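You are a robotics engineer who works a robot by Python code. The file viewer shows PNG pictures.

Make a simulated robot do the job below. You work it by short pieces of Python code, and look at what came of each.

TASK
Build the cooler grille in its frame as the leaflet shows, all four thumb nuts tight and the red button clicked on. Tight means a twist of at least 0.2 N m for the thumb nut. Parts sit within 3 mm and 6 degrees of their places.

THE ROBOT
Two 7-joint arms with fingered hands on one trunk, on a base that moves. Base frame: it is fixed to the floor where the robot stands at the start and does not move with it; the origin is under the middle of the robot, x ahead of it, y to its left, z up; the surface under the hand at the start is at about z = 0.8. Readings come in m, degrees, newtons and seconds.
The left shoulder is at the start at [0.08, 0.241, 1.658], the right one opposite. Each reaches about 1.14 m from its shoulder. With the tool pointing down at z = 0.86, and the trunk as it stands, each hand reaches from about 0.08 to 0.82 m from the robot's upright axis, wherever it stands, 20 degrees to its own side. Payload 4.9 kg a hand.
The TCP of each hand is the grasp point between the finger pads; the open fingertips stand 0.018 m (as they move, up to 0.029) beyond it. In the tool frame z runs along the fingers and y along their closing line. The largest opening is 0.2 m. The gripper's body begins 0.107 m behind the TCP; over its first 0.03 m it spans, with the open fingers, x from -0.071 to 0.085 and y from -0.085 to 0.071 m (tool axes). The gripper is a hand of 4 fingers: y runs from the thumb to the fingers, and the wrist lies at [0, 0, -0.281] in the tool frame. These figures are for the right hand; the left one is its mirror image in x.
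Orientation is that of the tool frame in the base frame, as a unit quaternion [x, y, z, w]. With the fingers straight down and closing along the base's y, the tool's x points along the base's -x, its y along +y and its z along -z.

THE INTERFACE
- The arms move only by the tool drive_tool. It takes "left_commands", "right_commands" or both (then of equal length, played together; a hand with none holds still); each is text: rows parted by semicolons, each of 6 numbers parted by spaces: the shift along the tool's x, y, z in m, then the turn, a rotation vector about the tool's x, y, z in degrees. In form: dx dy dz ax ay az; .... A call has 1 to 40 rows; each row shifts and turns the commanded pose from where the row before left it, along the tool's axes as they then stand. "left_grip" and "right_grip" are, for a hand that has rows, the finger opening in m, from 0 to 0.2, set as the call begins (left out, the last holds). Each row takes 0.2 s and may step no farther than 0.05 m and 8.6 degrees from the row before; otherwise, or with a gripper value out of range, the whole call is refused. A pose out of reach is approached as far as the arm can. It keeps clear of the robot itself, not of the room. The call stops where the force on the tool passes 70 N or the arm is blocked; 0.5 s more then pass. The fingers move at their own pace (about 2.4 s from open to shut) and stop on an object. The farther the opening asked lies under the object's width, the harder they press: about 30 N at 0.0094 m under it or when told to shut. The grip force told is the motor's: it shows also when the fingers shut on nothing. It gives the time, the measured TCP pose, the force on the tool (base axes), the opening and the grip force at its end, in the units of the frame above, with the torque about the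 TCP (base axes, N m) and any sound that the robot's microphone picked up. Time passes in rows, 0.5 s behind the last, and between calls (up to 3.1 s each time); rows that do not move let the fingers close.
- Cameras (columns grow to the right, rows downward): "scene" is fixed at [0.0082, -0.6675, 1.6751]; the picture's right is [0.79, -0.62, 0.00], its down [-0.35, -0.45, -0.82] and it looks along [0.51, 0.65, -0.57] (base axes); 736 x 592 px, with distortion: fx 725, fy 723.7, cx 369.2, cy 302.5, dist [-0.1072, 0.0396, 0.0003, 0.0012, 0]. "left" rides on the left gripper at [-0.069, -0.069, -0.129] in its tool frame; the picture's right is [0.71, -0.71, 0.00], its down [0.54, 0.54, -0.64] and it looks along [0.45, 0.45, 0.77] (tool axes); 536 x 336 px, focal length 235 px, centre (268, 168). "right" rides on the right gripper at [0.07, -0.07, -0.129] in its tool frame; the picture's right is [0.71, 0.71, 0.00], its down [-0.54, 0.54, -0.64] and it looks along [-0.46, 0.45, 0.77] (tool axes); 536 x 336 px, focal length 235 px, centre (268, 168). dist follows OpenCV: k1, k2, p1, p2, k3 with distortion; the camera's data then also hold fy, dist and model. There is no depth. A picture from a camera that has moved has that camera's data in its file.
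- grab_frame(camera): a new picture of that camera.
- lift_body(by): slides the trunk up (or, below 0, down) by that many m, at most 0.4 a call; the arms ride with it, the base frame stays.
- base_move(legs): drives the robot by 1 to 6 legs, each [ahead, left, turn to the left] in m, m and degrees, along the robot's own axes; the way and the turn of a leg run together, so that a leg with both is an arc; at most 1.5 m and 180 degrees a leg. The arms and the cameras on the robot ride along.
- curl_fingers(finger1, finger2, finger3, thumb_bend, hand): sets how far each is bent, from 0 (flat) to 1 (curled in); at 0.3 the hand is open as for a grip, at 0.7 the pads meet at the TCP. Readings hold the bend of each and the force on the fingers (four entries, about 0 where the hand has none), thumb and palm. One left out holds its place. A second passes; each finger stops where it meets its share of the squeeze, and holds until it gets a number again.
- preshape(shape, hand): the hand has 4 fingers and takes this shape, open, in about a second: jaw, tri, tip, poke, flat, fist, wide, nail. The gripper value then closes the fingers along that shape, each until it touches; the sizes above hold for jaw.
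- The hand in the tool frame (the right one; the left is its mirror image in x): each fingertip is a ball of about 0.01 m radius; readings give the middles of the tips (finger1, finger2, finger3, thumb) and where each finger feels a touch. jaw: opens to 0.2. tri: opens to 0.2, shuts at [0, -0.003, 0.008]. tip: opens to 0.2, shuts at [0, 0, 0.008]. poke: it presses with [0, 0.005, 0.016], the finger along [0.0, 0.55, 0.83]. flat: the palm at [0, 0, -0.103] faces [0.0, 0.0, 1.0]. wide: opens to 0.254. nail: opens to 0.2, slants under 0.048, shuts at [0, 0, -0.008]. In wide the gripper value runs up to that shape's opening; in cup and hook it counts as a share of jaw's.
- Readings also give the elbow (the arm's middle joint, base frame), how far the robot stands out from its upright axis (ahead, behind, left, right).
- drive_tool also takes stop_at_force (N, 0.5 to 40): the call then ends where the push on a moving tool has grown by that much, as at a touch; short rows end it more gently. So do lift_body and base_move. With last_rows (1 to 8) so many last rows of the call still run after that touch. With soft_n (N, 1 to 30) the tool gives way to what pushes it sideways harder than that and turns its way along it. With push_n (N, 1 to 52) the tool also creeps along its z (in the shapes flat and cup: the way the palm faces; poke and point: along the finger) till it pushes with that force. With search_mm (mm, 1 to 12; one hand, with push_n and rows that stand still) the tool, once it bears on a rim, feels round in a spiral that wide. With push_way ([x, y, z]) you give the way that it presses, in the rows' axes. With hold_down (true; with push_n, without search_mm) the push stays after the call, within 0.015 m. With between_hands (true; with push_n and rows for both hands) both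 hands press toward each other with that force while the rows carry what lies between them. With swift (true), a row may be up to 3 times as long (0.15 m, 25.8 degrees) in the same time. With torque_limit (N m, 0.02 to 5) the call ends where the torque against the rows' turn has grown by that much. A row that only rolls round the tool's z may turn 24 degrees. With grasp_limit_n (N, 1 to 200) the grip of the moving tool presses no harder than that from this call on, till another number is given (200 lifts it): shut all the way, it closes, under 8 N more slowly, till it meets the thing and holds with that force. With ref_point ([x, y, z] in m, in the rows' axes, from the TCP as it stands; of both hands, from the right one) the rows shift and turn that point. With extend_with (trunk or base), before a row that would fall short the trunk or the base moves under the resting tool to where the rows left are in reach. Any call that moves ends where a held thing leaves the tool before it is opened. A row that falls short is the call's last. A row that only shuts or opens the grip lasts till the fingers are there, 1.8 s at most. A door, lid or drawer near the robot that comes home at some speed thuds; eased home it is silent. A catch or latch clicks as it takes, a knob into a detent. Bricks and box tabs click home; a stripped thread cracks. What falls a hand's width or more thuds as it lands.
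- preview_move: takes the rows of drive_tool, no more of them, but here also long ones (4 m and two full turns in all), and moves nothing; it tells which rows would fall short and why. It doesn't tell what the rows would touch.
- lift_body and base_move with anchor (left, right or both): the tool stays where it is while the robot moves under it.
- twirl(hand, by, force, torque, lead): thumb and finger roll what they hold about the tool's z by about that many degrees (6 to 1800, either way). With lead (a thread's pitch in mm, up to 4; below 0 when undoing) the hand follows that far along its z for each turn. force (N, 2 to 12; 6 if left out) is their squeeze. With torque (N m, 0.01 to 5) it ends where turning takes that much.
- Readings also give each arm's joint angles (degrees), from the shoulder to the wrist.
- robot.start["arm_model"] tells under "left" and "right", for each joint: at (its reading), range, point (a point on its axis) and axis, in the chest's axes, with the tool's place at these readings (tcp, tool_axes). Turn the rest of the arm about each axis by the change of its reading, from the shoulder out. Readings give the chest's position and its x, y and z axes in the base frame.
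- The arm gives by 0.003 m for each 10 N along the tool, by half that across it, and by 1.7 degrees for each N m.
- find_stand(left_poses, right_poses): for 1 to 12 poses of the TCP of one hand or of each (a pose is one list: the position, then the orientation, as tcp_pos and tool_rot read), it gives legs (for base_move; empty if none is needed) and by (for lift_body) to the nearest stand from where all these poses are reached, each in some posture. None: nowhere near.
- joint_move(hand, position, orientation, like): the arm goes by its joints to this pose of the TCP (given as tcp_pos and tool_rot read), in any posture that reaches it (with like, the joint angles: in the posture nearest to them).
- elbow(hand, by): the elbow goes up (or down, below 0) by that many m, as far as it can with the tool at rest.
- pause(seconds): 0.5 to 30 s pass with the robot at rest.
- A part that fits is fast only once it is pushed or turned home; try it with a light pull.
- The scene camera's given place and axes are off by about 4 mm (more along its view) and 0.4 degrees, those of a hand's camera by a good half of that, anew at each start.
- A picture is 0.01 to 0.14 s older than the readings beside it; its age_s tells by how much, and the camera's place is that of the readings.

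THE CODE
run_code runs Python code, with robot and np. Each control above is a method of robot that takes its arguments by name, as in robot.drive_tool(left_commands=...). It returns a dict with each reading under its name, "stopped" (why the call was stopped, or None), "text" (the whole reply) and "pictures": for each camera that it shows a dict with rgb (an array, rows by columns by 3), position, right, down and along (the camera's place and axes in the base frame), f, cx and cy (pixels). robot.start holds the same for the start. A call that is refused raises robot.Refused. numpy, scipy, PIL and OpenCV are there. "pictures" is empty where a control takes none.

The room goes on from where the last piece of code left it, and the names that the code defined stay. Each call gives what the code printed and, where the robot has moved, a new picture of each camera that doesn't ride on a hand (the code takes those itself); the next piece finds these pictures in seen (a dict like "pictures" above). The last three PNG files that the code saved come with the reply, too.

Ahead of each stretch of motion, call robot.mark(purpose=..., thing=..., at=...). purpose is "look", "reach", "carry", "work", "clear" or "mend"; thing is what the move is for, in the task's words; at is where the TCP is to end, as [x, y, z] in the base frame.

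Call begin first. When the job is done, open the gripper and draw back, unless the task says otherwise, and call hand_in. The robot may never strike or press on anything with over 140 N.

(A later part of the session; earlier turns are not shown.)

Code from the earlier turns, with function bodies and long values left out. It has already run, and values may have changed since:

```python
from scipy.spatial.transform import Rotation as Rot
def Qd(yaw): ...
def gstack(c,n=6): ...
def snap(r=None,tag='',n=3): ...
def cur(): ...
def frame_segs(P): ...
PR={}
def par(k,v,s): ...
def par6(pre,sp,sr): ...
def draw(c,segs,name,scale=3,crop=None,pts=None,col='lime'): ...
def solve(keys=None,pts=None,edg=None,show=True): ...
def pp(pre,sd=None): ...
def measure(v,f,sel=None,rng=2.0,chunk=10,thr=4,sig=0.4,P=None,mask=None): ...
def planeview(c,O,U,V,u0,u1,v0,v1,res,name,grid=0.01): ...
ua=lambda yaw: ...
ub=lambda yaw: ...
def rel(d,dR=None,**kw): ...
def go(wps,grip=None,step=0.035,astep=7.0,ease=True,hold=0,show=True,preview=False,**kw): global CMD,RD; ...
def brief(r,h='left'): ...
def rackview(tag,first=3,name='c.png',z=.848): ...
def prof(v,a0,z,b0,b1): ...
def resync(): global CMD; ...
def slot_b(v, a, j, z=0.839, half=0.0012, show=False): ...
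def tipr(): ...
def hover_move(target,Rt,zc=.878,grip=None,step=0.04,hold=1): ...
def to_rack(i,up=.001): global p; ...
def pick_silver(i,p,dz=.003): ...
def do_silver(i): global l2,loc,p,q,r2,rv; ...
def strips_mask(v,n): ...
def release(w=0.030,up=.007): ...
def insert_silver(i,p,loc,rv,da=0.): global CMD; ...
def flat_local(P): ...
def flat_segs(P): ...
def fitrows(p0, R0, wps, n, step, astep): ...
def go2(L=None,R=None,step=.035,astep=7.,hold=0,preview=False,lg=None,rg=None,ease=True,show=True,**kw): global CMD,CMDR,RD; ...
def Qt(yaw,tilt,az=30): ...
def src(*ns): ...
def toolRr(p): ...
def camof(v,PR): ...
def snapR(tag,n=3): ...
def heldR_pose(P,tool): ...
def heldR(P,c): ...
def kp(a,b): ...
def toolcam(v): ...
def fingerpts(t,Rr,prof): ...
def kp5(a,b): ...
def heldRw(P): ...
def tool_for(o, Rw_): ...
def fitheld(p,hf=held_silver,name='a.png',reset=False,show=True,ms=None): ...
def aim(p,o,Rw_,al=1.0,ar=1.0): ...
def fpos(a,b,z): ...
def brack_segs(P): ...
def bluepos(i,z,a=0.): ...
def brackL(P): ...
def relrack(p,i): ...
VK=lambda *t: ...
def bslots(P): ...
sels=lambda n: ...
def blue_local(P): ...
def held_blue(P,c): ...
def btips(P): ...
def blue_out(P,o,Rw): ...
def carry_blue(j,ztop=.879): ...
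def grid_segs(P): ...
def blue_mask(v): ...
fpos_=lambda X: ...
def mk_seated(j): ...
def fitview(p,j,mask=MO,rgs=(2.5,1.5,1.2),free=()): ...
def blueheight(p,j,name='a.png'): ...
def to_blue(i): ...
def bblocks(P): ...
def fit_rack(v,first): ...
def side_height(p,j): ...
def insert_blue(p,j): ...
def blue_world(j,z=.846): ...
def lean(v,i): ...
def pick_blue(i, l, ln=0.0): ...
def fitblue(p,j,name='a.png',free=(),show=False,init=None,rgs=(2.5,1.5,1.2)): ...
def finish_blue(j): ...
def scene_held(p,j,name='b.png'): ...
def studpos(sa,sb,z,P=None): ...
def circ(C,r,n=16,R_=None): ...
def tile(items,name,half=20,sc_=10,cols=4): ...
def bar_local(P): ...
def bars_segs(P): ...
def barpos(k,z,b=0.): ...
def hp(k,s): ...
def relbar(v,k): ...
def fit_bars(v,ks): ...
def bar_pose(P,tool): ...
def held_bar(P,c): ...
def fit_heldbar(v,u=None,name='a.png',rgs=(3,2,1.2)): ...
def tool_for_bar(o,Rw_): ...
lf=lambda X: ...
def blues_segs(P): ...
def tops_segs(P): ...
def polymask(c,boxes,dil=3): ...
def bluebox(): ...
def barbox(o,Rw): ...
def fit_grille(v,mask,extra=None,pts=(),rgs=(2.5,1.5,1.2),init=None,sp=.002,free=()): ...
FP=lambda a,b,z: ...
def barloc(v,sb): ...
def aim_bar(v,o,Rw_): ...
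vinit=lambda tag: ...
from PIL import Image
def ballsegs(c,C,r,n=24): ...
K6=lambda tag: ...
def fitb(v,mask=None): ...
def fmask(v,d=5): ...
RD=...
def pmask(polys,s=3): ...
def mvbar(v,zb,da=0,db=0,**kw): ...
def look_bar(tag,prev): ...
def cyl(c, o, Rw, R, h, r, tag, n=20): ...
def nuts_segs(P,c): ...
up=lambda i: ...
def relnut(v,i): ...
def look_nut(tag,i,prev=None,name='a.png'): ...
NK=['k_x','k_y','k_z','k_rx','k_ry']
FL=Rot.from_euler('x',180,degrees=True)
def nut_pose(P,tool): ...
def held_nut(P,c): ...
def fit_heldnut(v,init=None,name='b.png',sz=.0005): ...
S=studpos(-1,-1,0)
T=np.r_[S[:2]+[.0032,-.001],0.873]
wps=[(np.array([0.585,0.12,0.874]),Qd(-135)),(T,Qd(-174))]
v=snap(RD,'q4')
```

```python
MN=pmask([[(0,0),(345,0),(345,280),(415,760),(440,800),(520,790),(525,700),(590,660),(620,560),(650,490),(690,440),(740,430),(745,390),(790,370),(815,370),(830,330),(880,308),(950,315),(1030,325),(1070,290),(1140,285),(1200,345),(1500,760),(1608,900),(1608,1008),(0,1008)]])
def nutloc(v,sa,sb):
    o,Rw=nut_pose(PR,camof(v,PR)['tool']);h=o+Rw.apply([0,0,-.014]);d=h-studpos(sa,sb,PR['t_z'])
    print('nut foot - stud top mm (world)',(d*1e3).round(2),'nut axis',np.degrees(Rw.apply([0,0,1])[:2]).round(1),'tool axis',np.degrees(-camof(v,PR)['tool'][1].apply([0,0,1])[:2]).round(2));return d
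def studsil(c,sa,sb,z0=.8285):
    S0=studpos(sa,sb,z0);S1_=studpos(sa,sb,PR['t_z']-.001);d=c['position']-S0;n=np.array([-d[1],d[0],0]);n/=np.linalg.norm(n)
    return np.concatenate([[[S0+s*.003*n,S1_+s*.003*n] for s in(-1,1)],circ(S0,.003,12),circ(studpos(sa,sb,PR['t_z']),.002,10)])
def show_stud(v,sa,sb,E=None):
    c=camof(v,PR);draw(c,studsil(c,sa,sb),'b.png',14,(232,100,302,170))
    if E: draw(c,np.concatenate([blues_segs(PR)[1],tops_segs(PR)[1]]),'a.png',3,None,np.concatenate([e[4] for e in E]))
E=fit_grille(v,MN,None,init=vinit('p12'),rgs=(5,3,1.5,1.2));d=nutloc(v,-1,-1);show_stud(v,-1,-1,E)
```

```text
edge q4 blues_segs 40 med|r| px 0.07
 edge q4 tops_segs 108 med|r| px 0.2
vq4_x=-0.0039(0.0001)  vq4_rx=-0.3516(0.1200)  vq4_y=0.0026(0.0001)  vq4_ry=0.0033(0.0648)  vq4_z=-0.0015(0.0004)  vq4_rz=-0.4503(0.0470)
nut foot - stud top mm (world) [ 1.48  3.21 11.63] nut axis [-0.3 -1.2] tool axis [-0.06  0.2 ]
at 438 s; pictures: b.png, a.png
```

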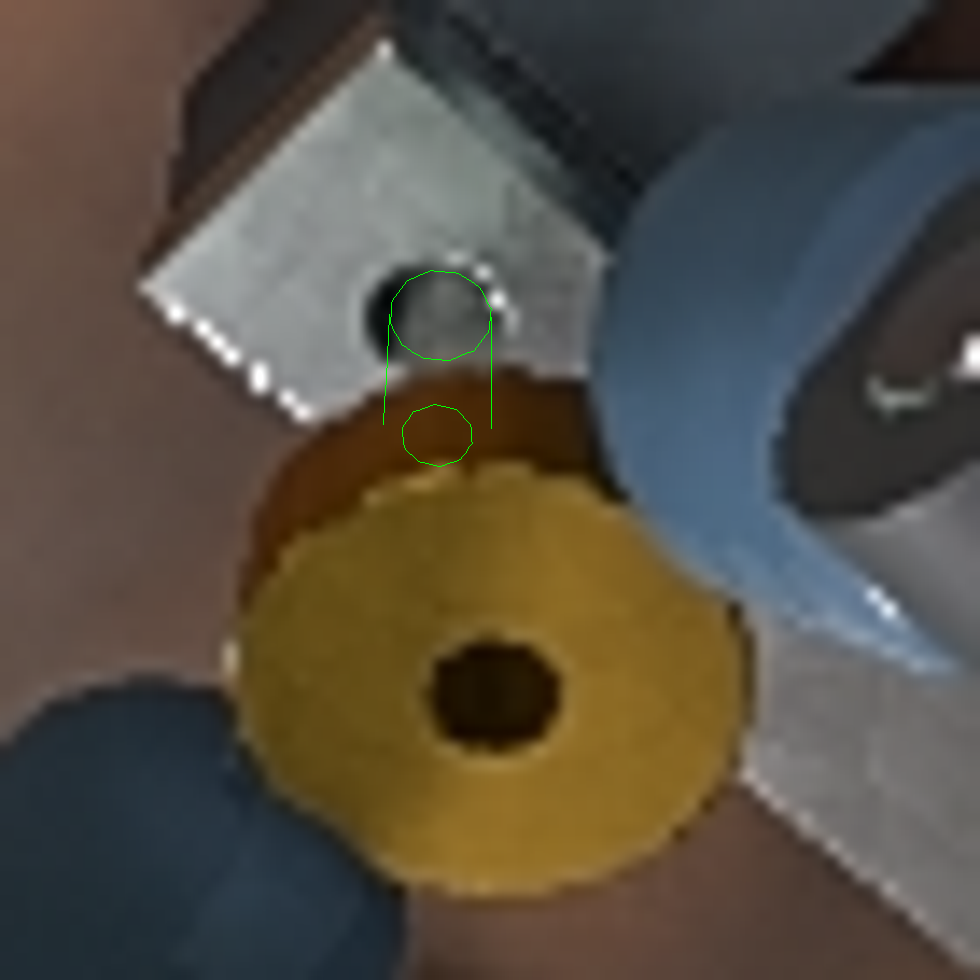

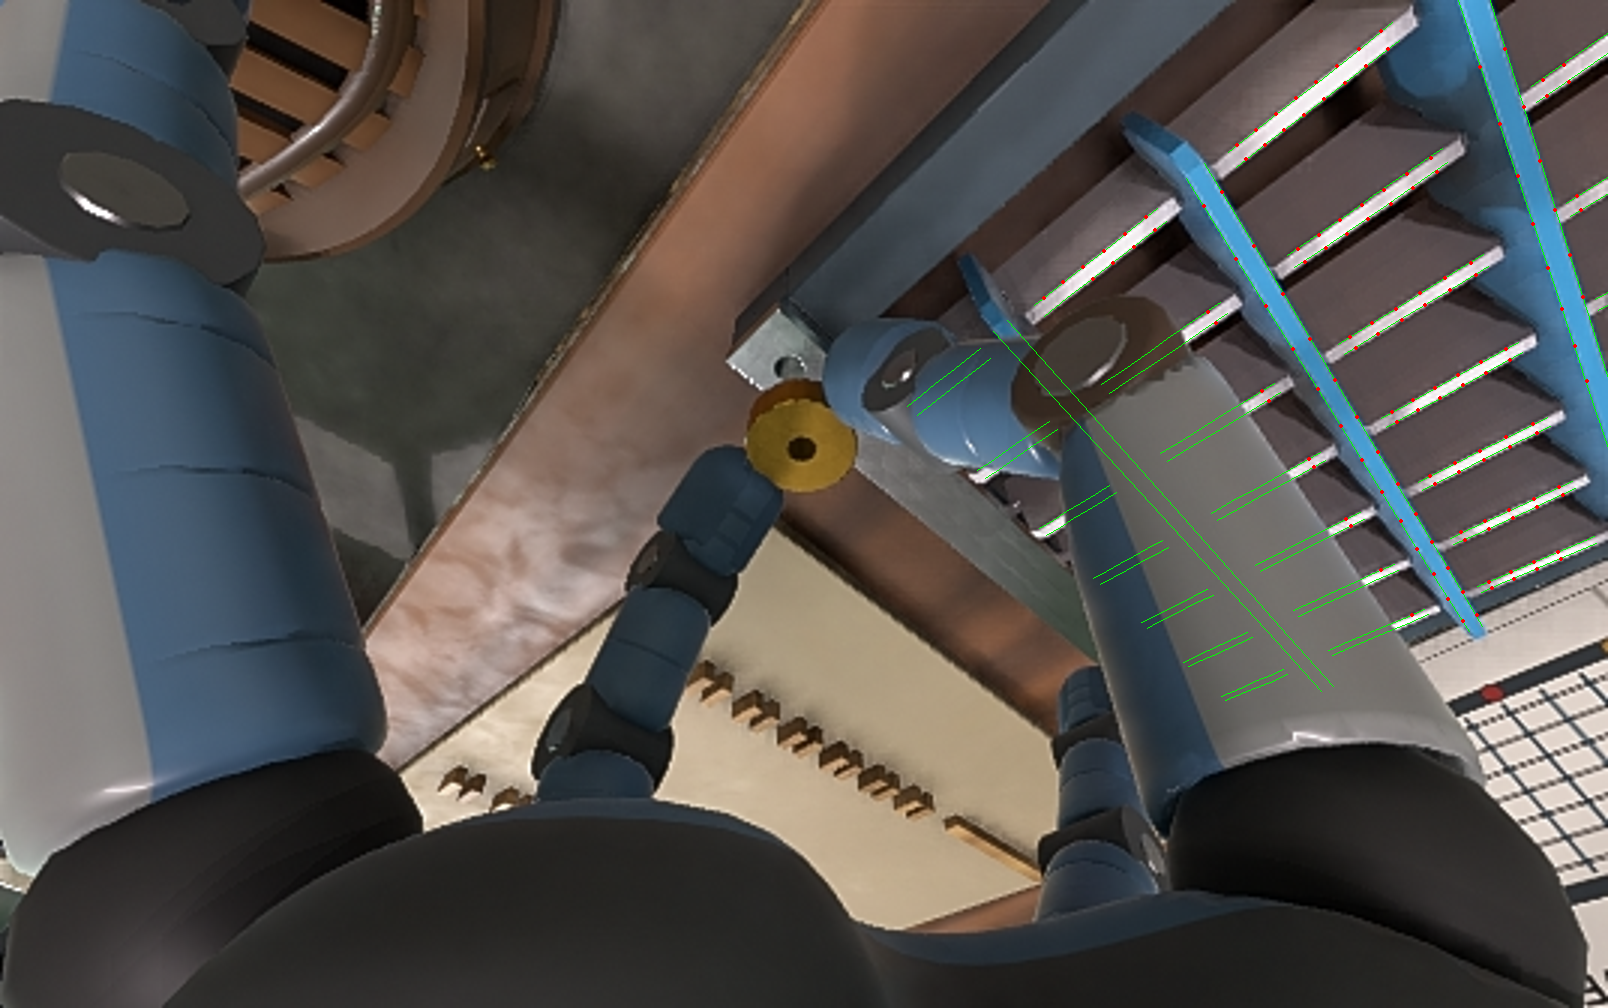

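```python
rel([-d[0]+.0002,-d[1]+.0003,-d[2]+.002],step=.005,ease=False)
def look_stud(tag,prev,sa,sb,mask=None):
    v=snap(RD,tag);par6('v'+tag+'_',.002,.25)
    fit_heldnut(v,[PR[k] for k in NK],name=None)
    E=fit_grille(v,MN if mask is None else mask,None,init=vinit(prev),rgs=(4,2.5,1.5,1.2));d=nutloc(v,sa,sb);show_stud(v,sa,sb)
    return v,d
v,d=look_stud('q5','q4',-1,-1)
sc=gstack('scene',4);Image.fromarray(sc['rgb']).crop((215,295,285,355)).resize((1120,960),Image.BICUBIC).save('c.png')
```

```text
t 439.1  pos [0.5237, 0.3408, 0.8634] F [0.9, 0.1, 0.0] T [-0.02, 0.03, -0.02] w 0.0216 gf 2.8 ff [0.1, 2.3, 0.1, 2.3, 0.1]
   q [-20.1, -22.1, 44.2, 123.3, 15.8, -106.3, -88.5] tips [[-131.2, 0.7, -1.5], [0.1, 20.0, 7.9], [131.7, -0.4, -2.6], [-0.1, -21.1, 7.9]]
   >> left_touch: [-, [0.0007, 0.0126, 0.0082], -, [-0.0021, -0.0133, 0.0082]]
   err mm [ 1.3  2.7 -1. ] deg [ 0.11  0.01 -0.04]
 edge q5 held_nut 29 med|r| px 0.19
k_a=0.0019  k_b=0.0483  k_z=0.0048(0.0004)  k_yaw=-1.9012  k_pitch=-10.9197  k_roll=0.9261  k_x=-0.0001(0.0002)  k_y=-0.0003(0.0002)  k_rx=0.2607(1.1608)  k_ry=-0.2684(1.0486)
 edge q5 blues_segs 29 med|r| px 0.06
 edge q5 tops_segs 100 med|r| px 0.18
vq5_x=-0.0038(0.0002)  vq5_rx=-0.1860(0.1296)  vq5_y=0.0012(0.0001)  vq5_ry=-0.1188(0.0728)  vq5_z=-0.0015(0.0005)  vq5_rz=-0.5501(0.0496)
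nut foot - stud top mm (world) [0.47 0.12 0.88] nut axis [ 0.2 -0.1] tool axis [-0.07  0.11]
at 439 s; pictures: scene, b.png, c.png
```

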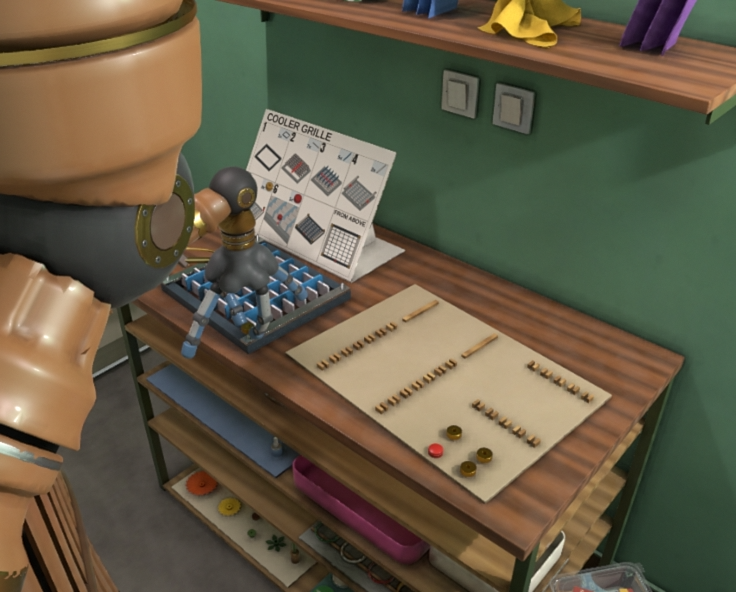

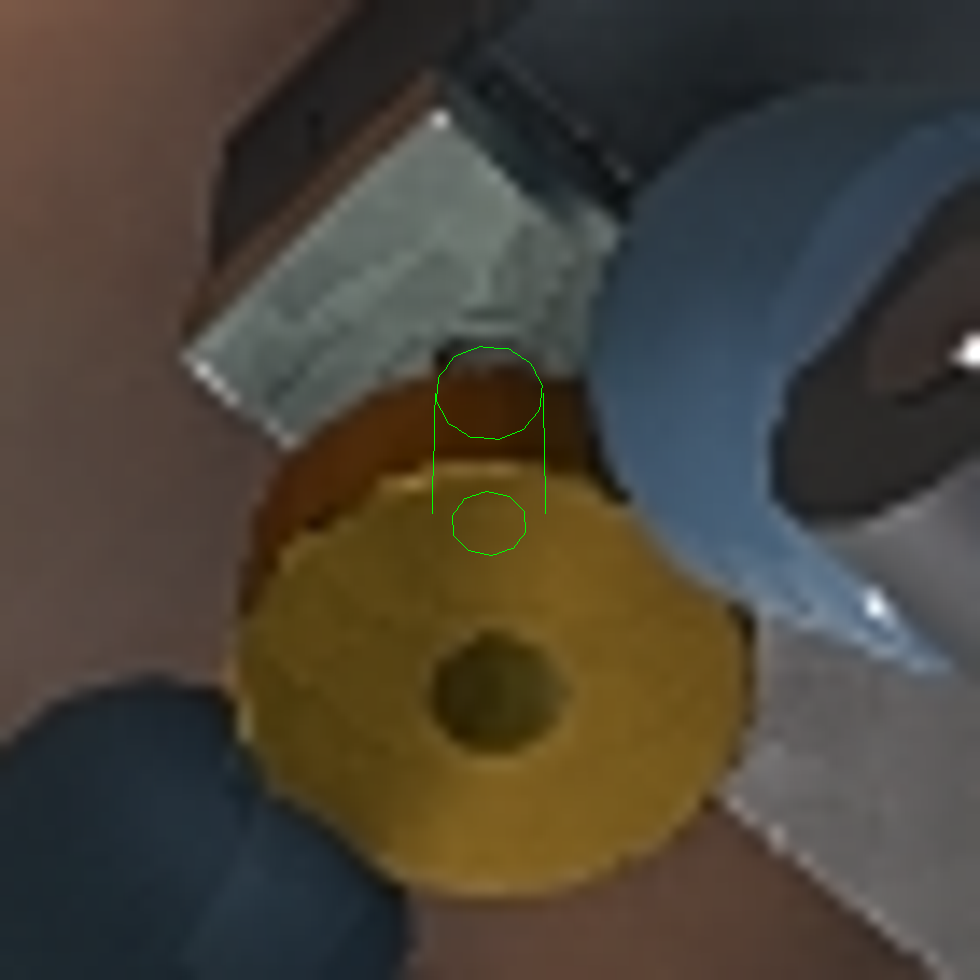

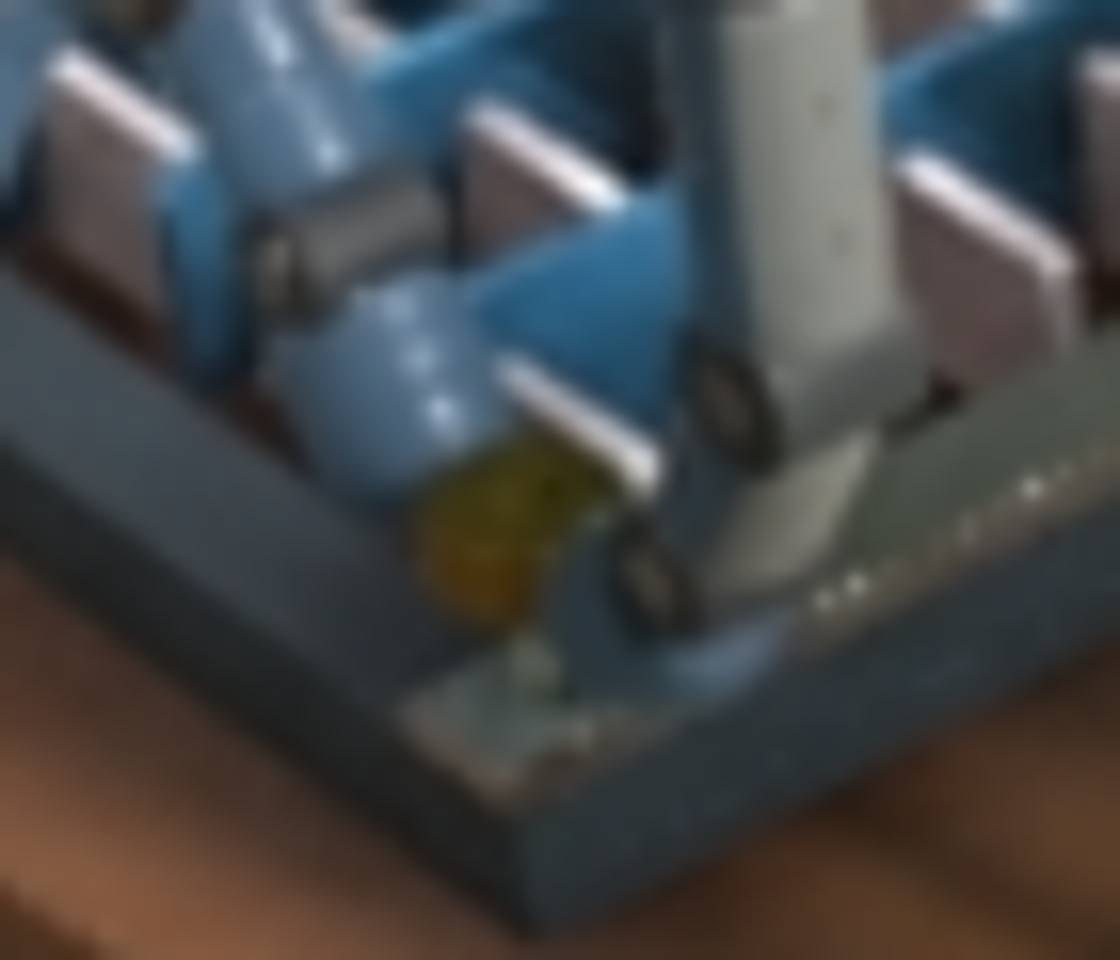

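```python
rel([-.0002,0,-.012],step=.0015,ease=False,stop_at_force=2.0)
v,d=look_stud('q6','q5',-1,-1)
sc=gstack('scene',4);Image.fromarray(sc['rgb']).crop((215,295,285,355)).resize((1120,960),Image.BICUBIC).save('c.png')
```

```text
t 441.4  pos [0.5234, 0.3396, 0.8526] F [0.1, 0.7, -0.7] T [0.02, -0.01, -0.01] w 0.0216 gf 2.8 ff [0.1, 1.8, 0.0, 3.0, 0.0]
   q [-20.1, -22.3, 43.6, 122.0, 15.7, -104.8, -88.4] tips [[-131.2, 0.7, -1.5], [-1.2, 20.3, 7.8], [131.7, -0.4, -2.6], [-0.1, -21.1, 7.9]]
   >> left_touch: [-, [0.0013, 0.0104, 0.0077], -, [-0.0016, -0.0127, 0.0077]]
   err mm [1.2 1.5 0.2] deg [ 0.12 -0.11  0.07]
 edge q6 held_nut 29 med|r| px 0.18
k_a=0.0019  k_b=0.0483  k_z=0.0045(0.0004)  k_yaw=-1.9012  k_pitch=-10.9197  k_roll=0.9261  k_x=-0.0003(0.0002)  k_y=-0.0008(0.0002)  k_rx=1.4766(1.1528)  k_ry=0.8918(1.0971)
 edge q6 blues_segs 26 med|r| px 0.08
 edge q6 tops_segs 104 med|r| px 0.14
vq6_x=-0.0029(0.0003)  vq6_rx=-0.2330(0.1155)  vq6_y=0.0017(0.0002)  vq6_ry=-0.1565(0.1053)  vq6_z=-0.0029(0.0005)  vq6_rz=-0.5364(0.0492)
nut foot - stud top mm (world) [  1.44   0.88 -10.21] nut axis [-1.  -1.5] tool axis [-0.24  0.1 ]
at 441 s; pictures: scene, b.png, c.png
```

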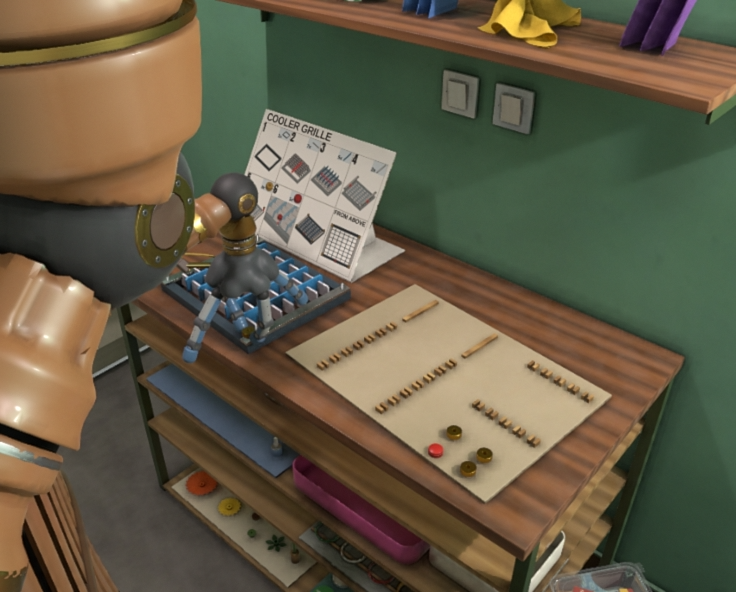

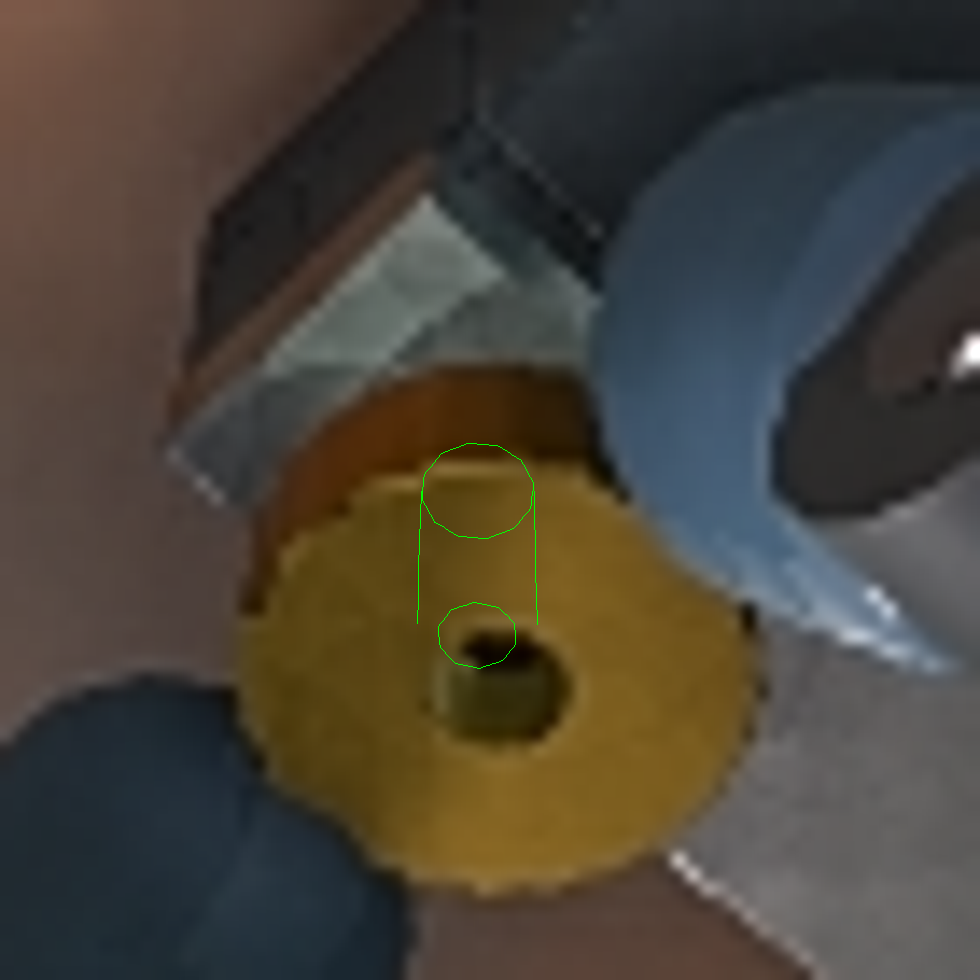

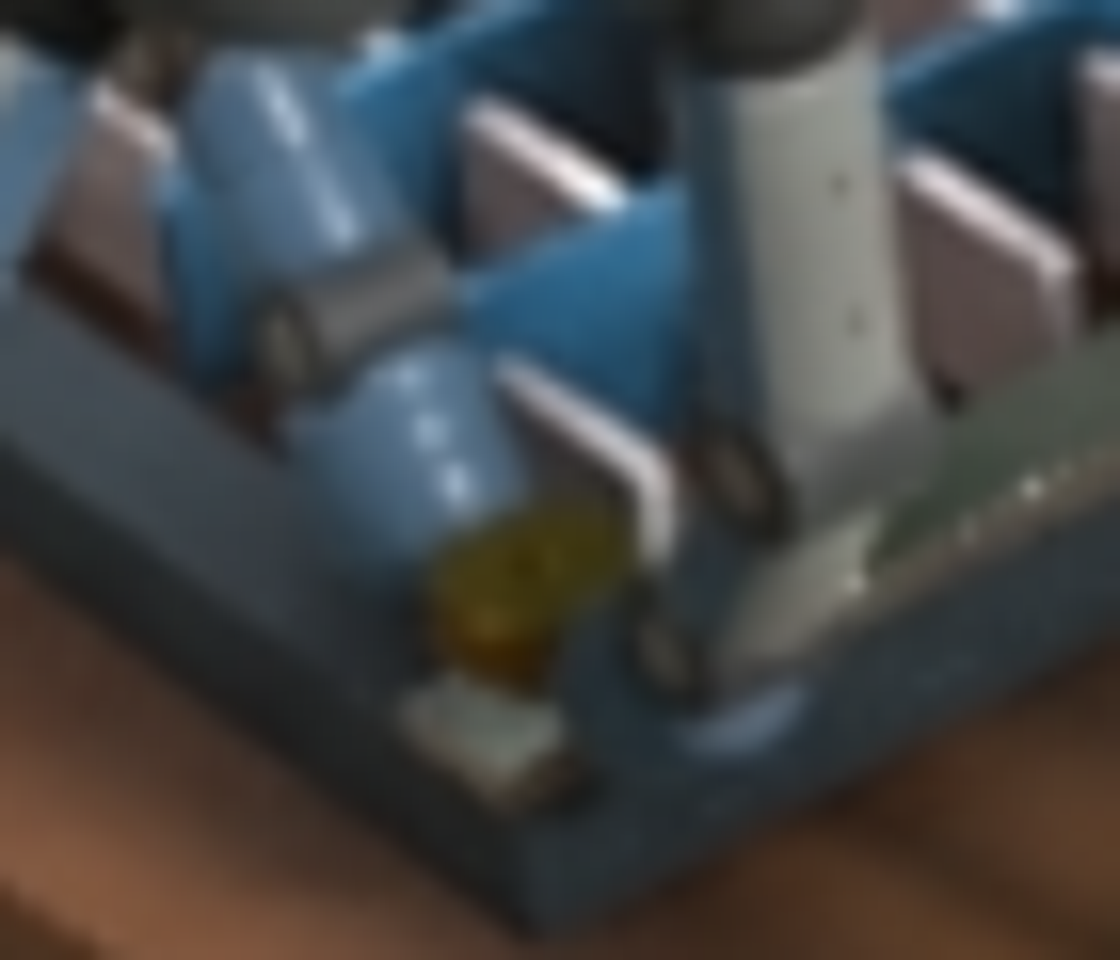

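```python
rel([0,.0004,-.005],step=.001,ease=False,stop_at_force=2.0)
v,d=look_stud('q7','q6',-1,-1)
```

```text
t 442.5 STOPPED pos [0.5234, 0.3394, 0.8522] F [-1.3, 1.8, 0.5] T [0.01, 0.01, -0.01] w 0.0215 gf 3.9 ff [0.0, 2.9, 0.0, 4.2, 0.0]
   q [-20.1, -22.4, 43.6, 121.9, 15.7, -104.7, -88.4] tips [[-129.0, 0.1, 0.1], [-0.5, 18.4, 8.6], [127.7, -0.4, 0.1], [-0.1, -21.1, 7.9]]
   >> left_touch: [-, [0.001, 0.0108, 0.0076], -, [-0.0008, -0.0141, 0.0082]]
   >> stopped in row 3 (left hand): the force on the tool changed by as much as was asked; the commanded pose now lies on the row's line, as far along as the tool got
   err mm [1.2 1.3 0.1] deg [ 0.12 -0.11 -0.04]
 edge q7 held_nut 29 med|r| px 0.16
k_a=0.0019  k_b=0.0483  k_z=0.0041(0.0004)  k_yaw=-1.9012  k_pitch=-10.9197  k_roll=0.9261  k_x=-0.0004(0.0002)  k_y=-0.0008(0.0002)  k_rx=1.6542(1.1274)  k_ry=0.8674(1.0637)
 edge q7 blues_segs 26 med|r| px 0.06
 edge q7 tops_segs 104 med|r| px 0.14
vq7_x=-0.0028(0.0003)  vq7_rx=-0.2214(0.1147)  vq7_y=0.0019(0.0002)  vq7_ry=-0.2122(0.1048)  vq7_z=-0.0030(0.0005)  vq7_rz=-0.5137(0.0487)
nut foot - stud top mm (world) [  1.45   0.85 -10.3 ] nut axis [-1.  -1.6] tool axis [-0.3   0.09]
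at 443 s; pictures: scene, b.png
```

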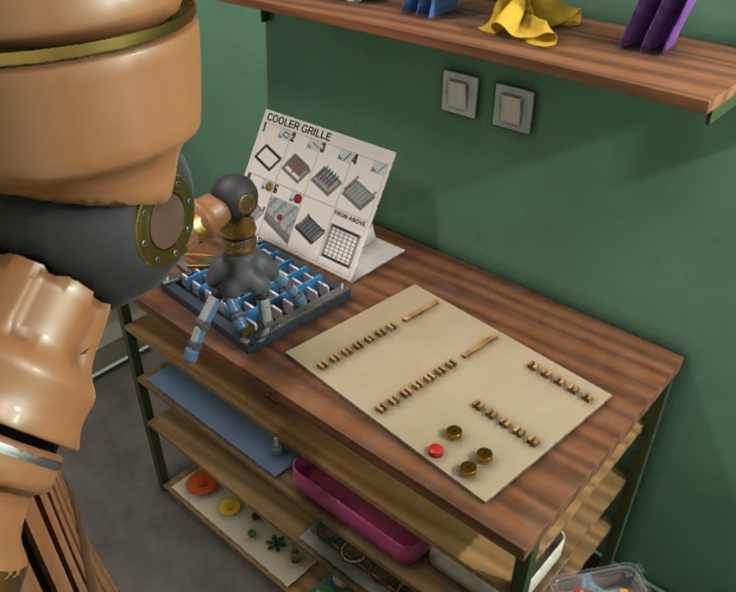

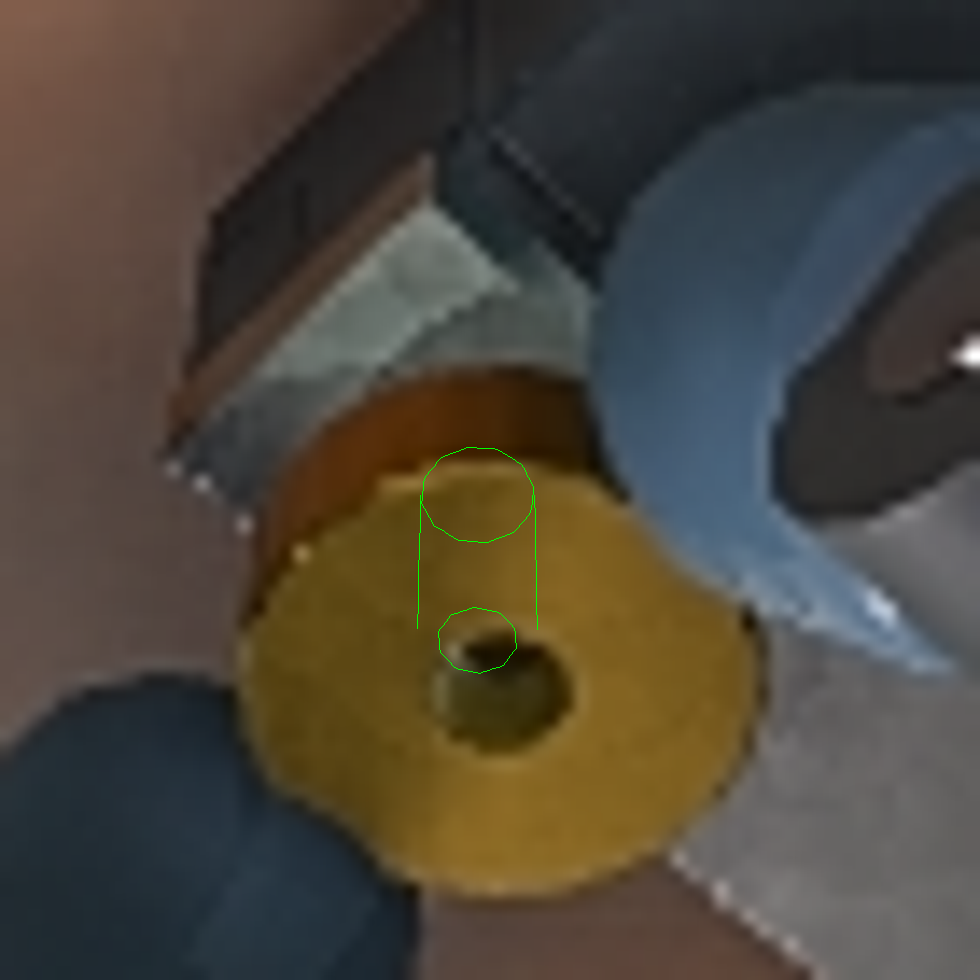

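```python
robot.mark(purpose='work',thing='first thumb nut',at=[0.523,0.339,0.849])
RD=robot.twirl(hand='left',by=360,force=6,torque=0.08,lead=1.0);brief(RD);print(RD['text'])
v=snap(RD,'q8');Image.fromarray(v['rgb']).crop((200,80,340,190)).resize((1400,1100),Image.BICUBIC).save('a.png')
sc=gstack('scene',4);Image.fromarray(sc['rgb']).crop((215,295,285,355)).resize((1120,960),Image.BICUBIC).save('c.png')
```

```text
t 466.1 STOPPED pos [0.5217, 0.3413, 0.852] F [-0.1, 1.0, -0.1] T [-0.01, 0.01, 0.0] w 0.0334 gf 0.1 ff [0.1, 0.0, 0.0, 0.0, 0.0]
   q [-4.2, -17.9, 33.2, 121.8, 9.9, -106.7, -30.8] tips [[-145.1, -0.3, -13.5], [0.0, 25.7, 8.7], [145.2, -0.7, -13.6], [-0.3, -26.0, 7.9]]
   >> fingers rolled: 115.0
   >> strokes: 4
   >> stopped: the twist at the wrist rose to the torque asked for
time_s: 466.1
left_tcp_pos: [0.5217, 0.3413, 0.852]
left_tool_rot: [0.813, 0.583, -0.001, -0.002]
left_ft_force: [-0.1, 1.0, -0.1]
left_mean force: [0.05, 0.4, 0.2]
left_torque: [-0.01, 0.01, 0.0]
left_width: 0.0334
left_grip_force: 0.1
left_shape: tip
left_bend: [0.0, 0.64, 0.0, 0.63]
left_finger forces: [0.1, 0.0, 0.0, 0.0, 0.0, 0.0]
left_fingertips: [[-0.1451, -0.0003, -0.0135], [0.0, 0.0257, 0.0087], [0.1452, -0.0007, -0.0136], [-0.0003, -0.026, 0.0079]]
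left_joint angles: [-4.2, -17.9, 33.2, 121.8, 9.9, -106.7, -30.8]
left_elbow: [0.1275, 0.2479, 1.0554]
right_tcp_pos: [0.2193, -0.4502, 0.842]
right_tool_rot: [0.281, 0.96, 0.002, -0.003]
right_ft_force: [-0.5, 0.3, -1.0]
right_mean force: [0.1, 0.04, -0.05]
right_torque: [-0.02, -0.03, -0.01]
right_width: 0.0682
right_grip_force: 0.0
right_shape: jaw
right_bend: [0.56, 0.56, 0.56, 0.57]
right_finger forces: [0.0, 0.0, 0.0, 0.0, 0.0, 0.0]
right_fingertips: [[0.0446, -0.0004, 0.0084], [0.0, 0.0454, 0.0083], [-0.0447, 0.0005, 0.0077], [0.0, -0.0446, 0.0085]]
right_joint angles: [-41.6, -55.7, 33.9, 132.5, 27.9, -83.1, -53.1]
right_elbow: [-0.1844, -0.4624, 1.2097]
trunk travel left (down, up): [-0.509, 0.331]
robot x, y, heading: [0.0881, -0.0181, -12.8]
stands out: [0.423, 0.3, 0.608, 0.577]
chest position: [0.0863, -0.0197, 1.4909]
chest axes: [[0.9745, -0.2242, -0.0005], [0.2242, 0.9745, 0.0005], [0.0004, -0.0006, 1.0]]
fingers rolled: 115.0
strokes: 4
stopped: the twist at the wrist rose to the torque asked for
at 466 s; pictures: scene, a.png, c.png
```

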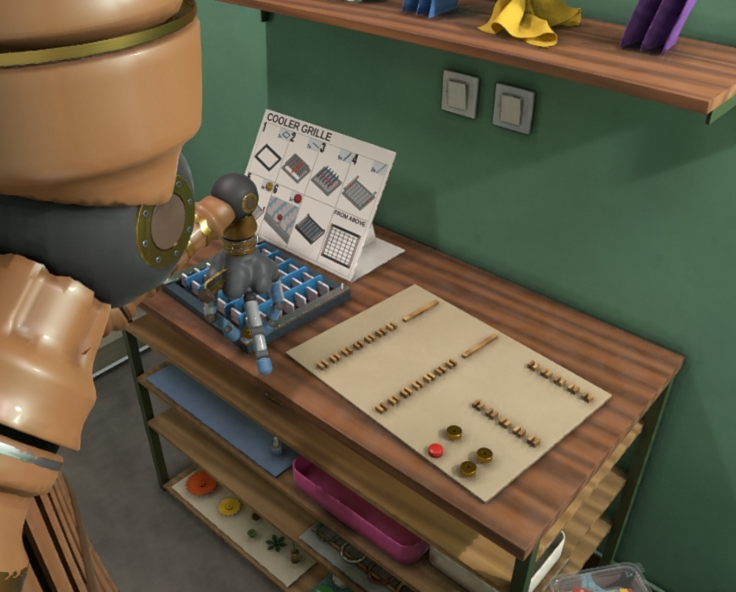

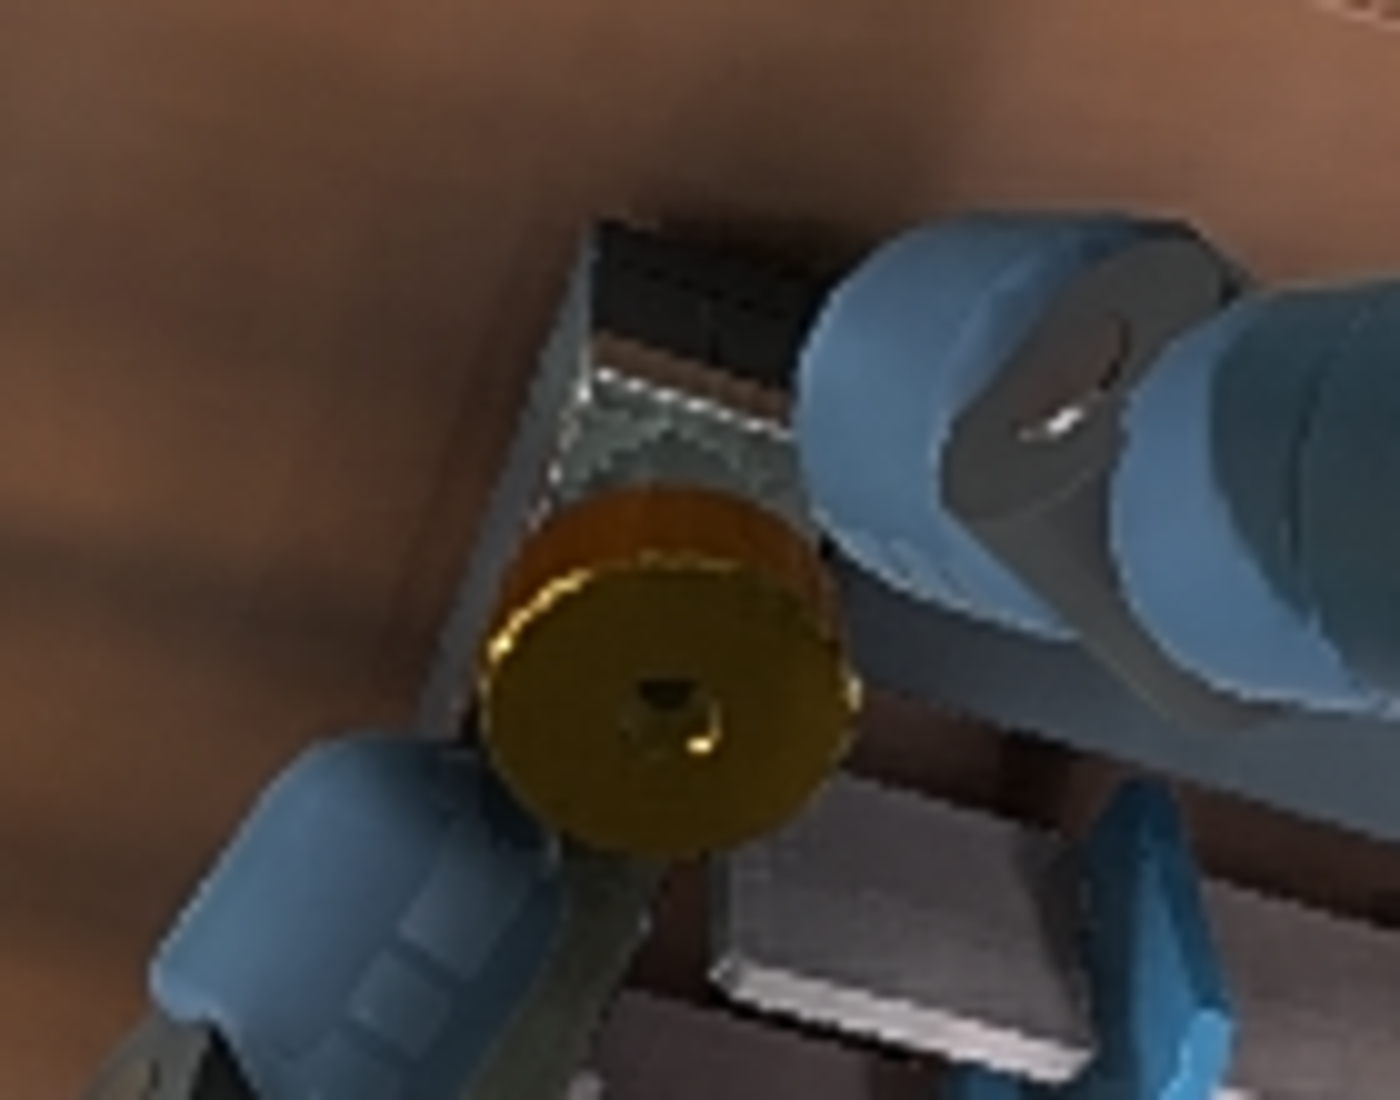

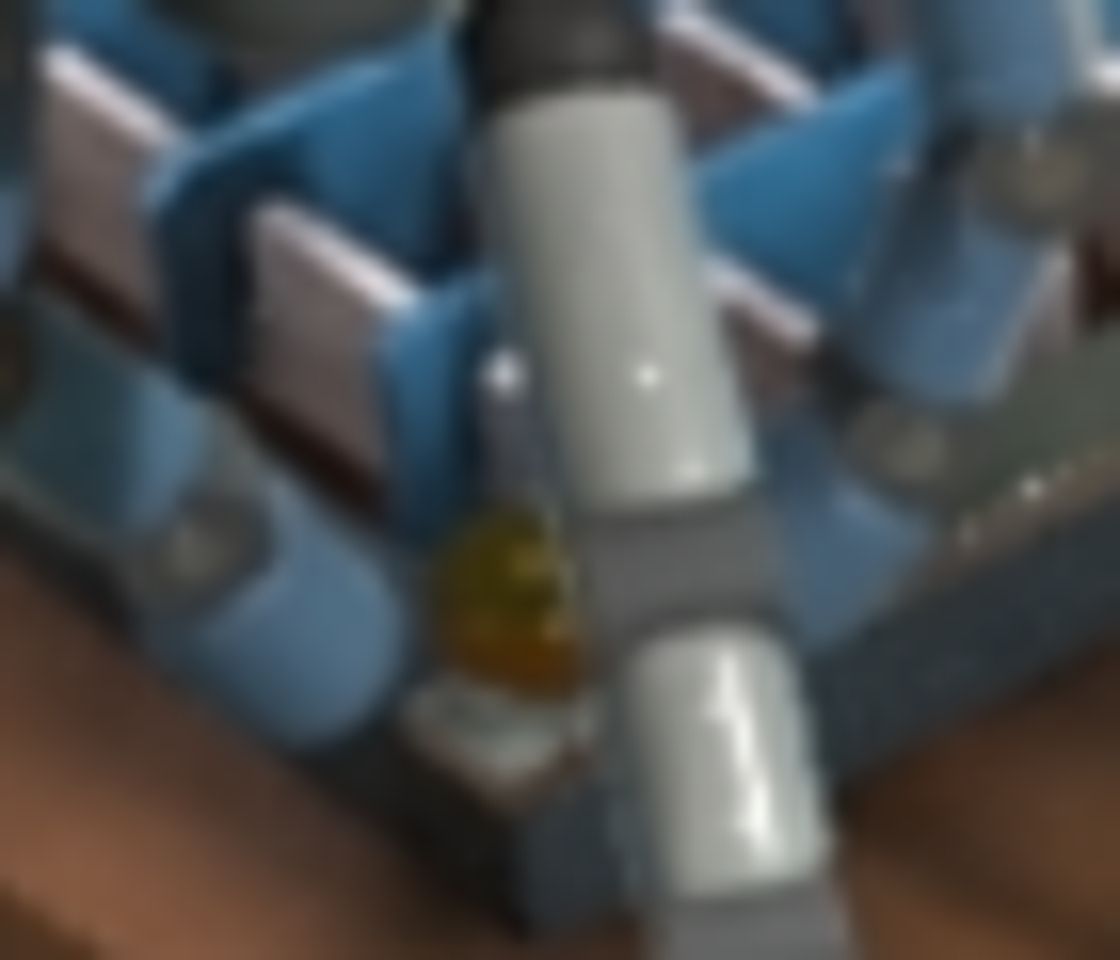

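```python
CMD=[np.array(RD['left_tcp_pos']),Rot.from_quat(RD['left_tool_rot'])]
sc=gstack('scene',6);sc['cal']='sc';c=camof(sc,PR)
G=np.concatenate([blues_segs(PR)[1],tops_segs(PR)[1],frame_segs(PR)[1]])
draw(c,G,'a.png',7,(155,230,360,360))
par6('vq8_',.002,.25);MQ=MN.copy()&fmask(v,9)
E=fit_grille(v,MQ,None,init=[-.002,.001,-.0015,0,0,0],rgs=(5,3,1.5,1.2));c=camof(v,PR)
draw(c,np.concatenate([G,studsil(c,-1,-1)]),'b.png',4,(200,80,536,336),np.concatenate([e[4] for e in E]))
pp('s_');pp('g')
fit_heldnut(v,[0,0,.005,0,0],name='c.png',sz=.002);nutloc(v,-1,-1)
```

```text
Traceback (most recent call last):
  File "code210", line 6, in <module>
    E=fit_grille(v,MQ,None,init=[-.002,.001,-.0015,0,0,0],rgs=(5,3,1.5,1.2));c=camof(v,PR)
  File "code156", line 39, in fit_grille
    sd=solve(VK(v['tag'])+list(free),[],[e for e in E if len(e[2])],show=rg==rgs[-1])
  File "code16", line 44, in solve
    s=least_squares(res,(np.array([PR[k] for k in keys])-mu)/sg,diff_step=None,max_nfev=30)
  File "code16", line 42, in res
    r=np.concatenate(out);r=np.sign(r)*np.sqrt(4*np.log1p(r*r/4))
ValueError: need at least one array to concatenate
at 466 s; pictures: a.png
```

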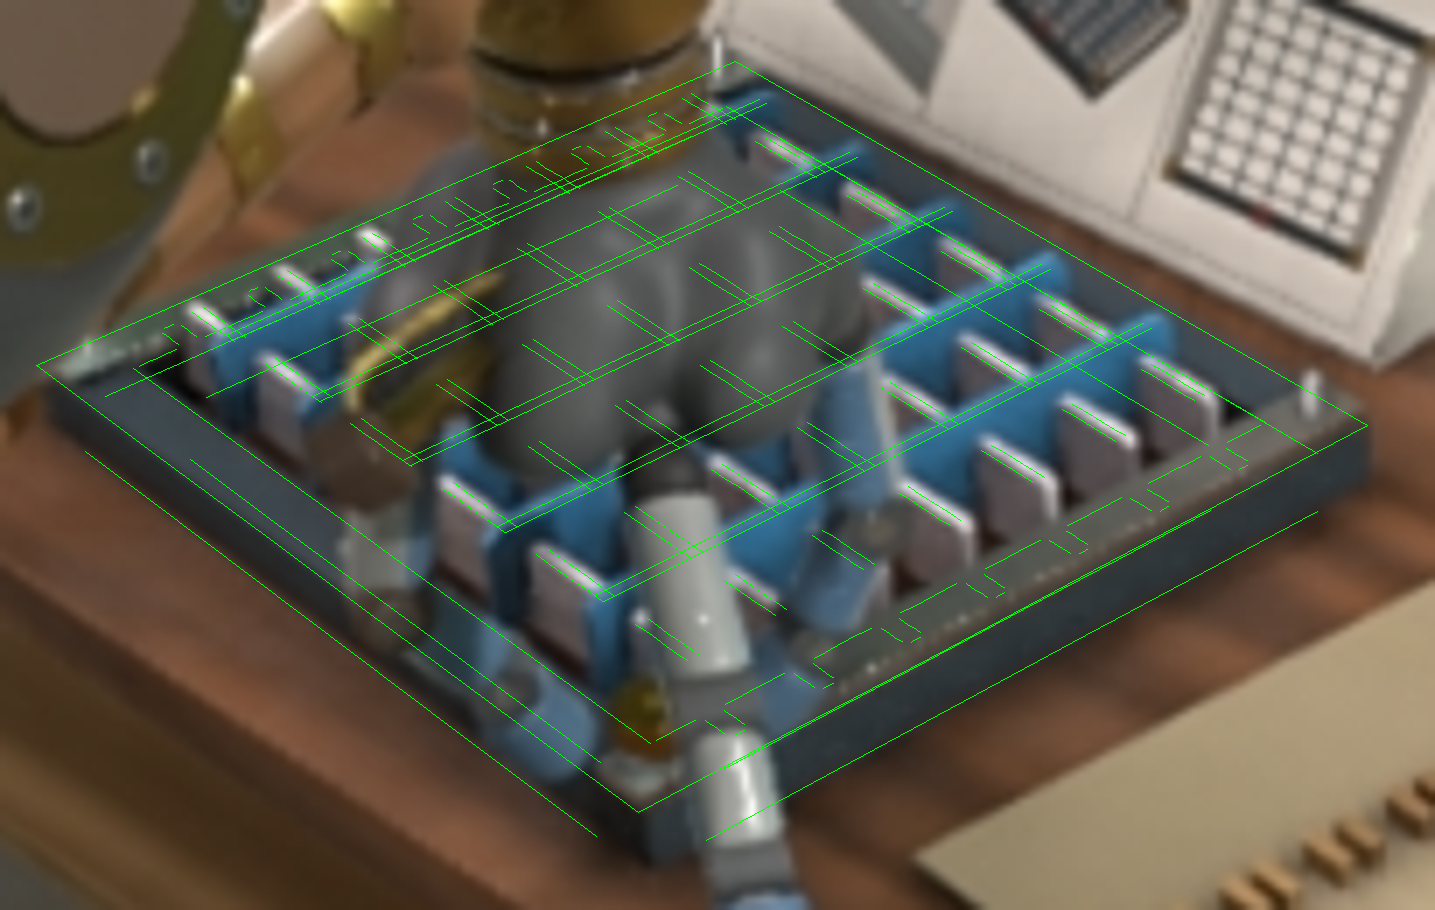

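```python
MQ=pmask([[(0,0),(230,0),(240,200),(400,760),(440,800),(500,790),(505,720),(560,690),(610,560),(635,500),(680,450),(740,440),(785,490),(780,540),(735,620),(680,720),(670,800),(800,830),(860,905),(1040,900),(1050,820),(1085,740),(1130,720),(1070,470),(940,460),(830,400),(825,330),(880,285),(960,295),(1040,305),(1090,270),(1170,260),(1230,320),(1520,770),(1608,880),(1608,1008),(0,1008)],[(735,380),(870,380),(870,505),(735,505)]])
E=fit_grille(v,MQ,None,init=[-.002,.001,-.0015,0,0,0],rgs=(5,3,1.5,1.2));c=camof(v,PR)
draw(c,np.concatenate([blues_segs(PR)[1],tops_segs(PR)[1],studsil(c,-1,-1)]),'b.png',4,(200,80,536,336),np.concatenate([e[4] for e in E]))
pp('s_')
fit_heldnut(v,[0,0,.005,0,0],name='c.png',sz=.002);nutloc(v,-1,-1)
planeview(c,studpos(-1,-1,.8385),ua,ub,-.02,.07,-.02,.07,.0001,'a.png')
```

```text
edge q8 blues_segs 33 med|r| px 0.17
 edge q8 tops_segs 72 med|r| px 0.07
vq8_x=-0.0016(0.0004)  vq8_rx=-0.0159(0.0873)  vq8_y=-0.0006(0.0004)  vq8_ry=-0.0985(0.1094)  vq8_z=-0.0027(0.0005)  vq8_rz=-0.3568(0.0869)
s_x=0.6039  s_y=0.1220  s_z=0.8363  s_pi=0.0300  s_t=0.0040  s_ps=0.0480  s_ms=0.0030  s_Lb=0.1318  s_yaw=4.2546  s_mo=0.0038
 edge q8 held_nut 31 med|r| px 0.22
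k_a=0.0019  k_b=0.0483  k_z=0.0034(0.0006)  k_yaw=-1.9012  k_pitch=-10.9197  k_roll=0.9261  k_x=0.0003(0.0002)  k_y=0.0006(0.0003)  k_rx=-1.1387(1.1200)  k_ry=-2.1650(1.1252)
nut foot - stud top mm (world) [ 1.58 -1.23 -9.92] nut axis [-0.2  2.3] tool axis [ 0.15 -0.12]
Traceback (most recent call last):
  File "code211", line 6, in <module>
    planeview(c,studpos(-1,-1,.8385),ua,ub,-.02,.07,-.02,.07,.0001,'a.png')
    ~~~~~~~~~^^^^^^^^^^^^^^^^^^^^^^^^^^^^^^^^^^^^^^^^^^^^^^^^^^^^^^^^^^^^^^
  File "code18", line 4, in planeview
    X=np.array(O)+Uu[...,None]*np.array(U)+Vv[...,None]*np.array(V);uv=proj(c,X).astype(np.float32)
                  ~~~~~~~~~~~~^~~~~~~~~~~~
TypeError: unsupported operand type(s) for *: 'float' and 'function'
at 466 s; pictures: b.png, c.png
```

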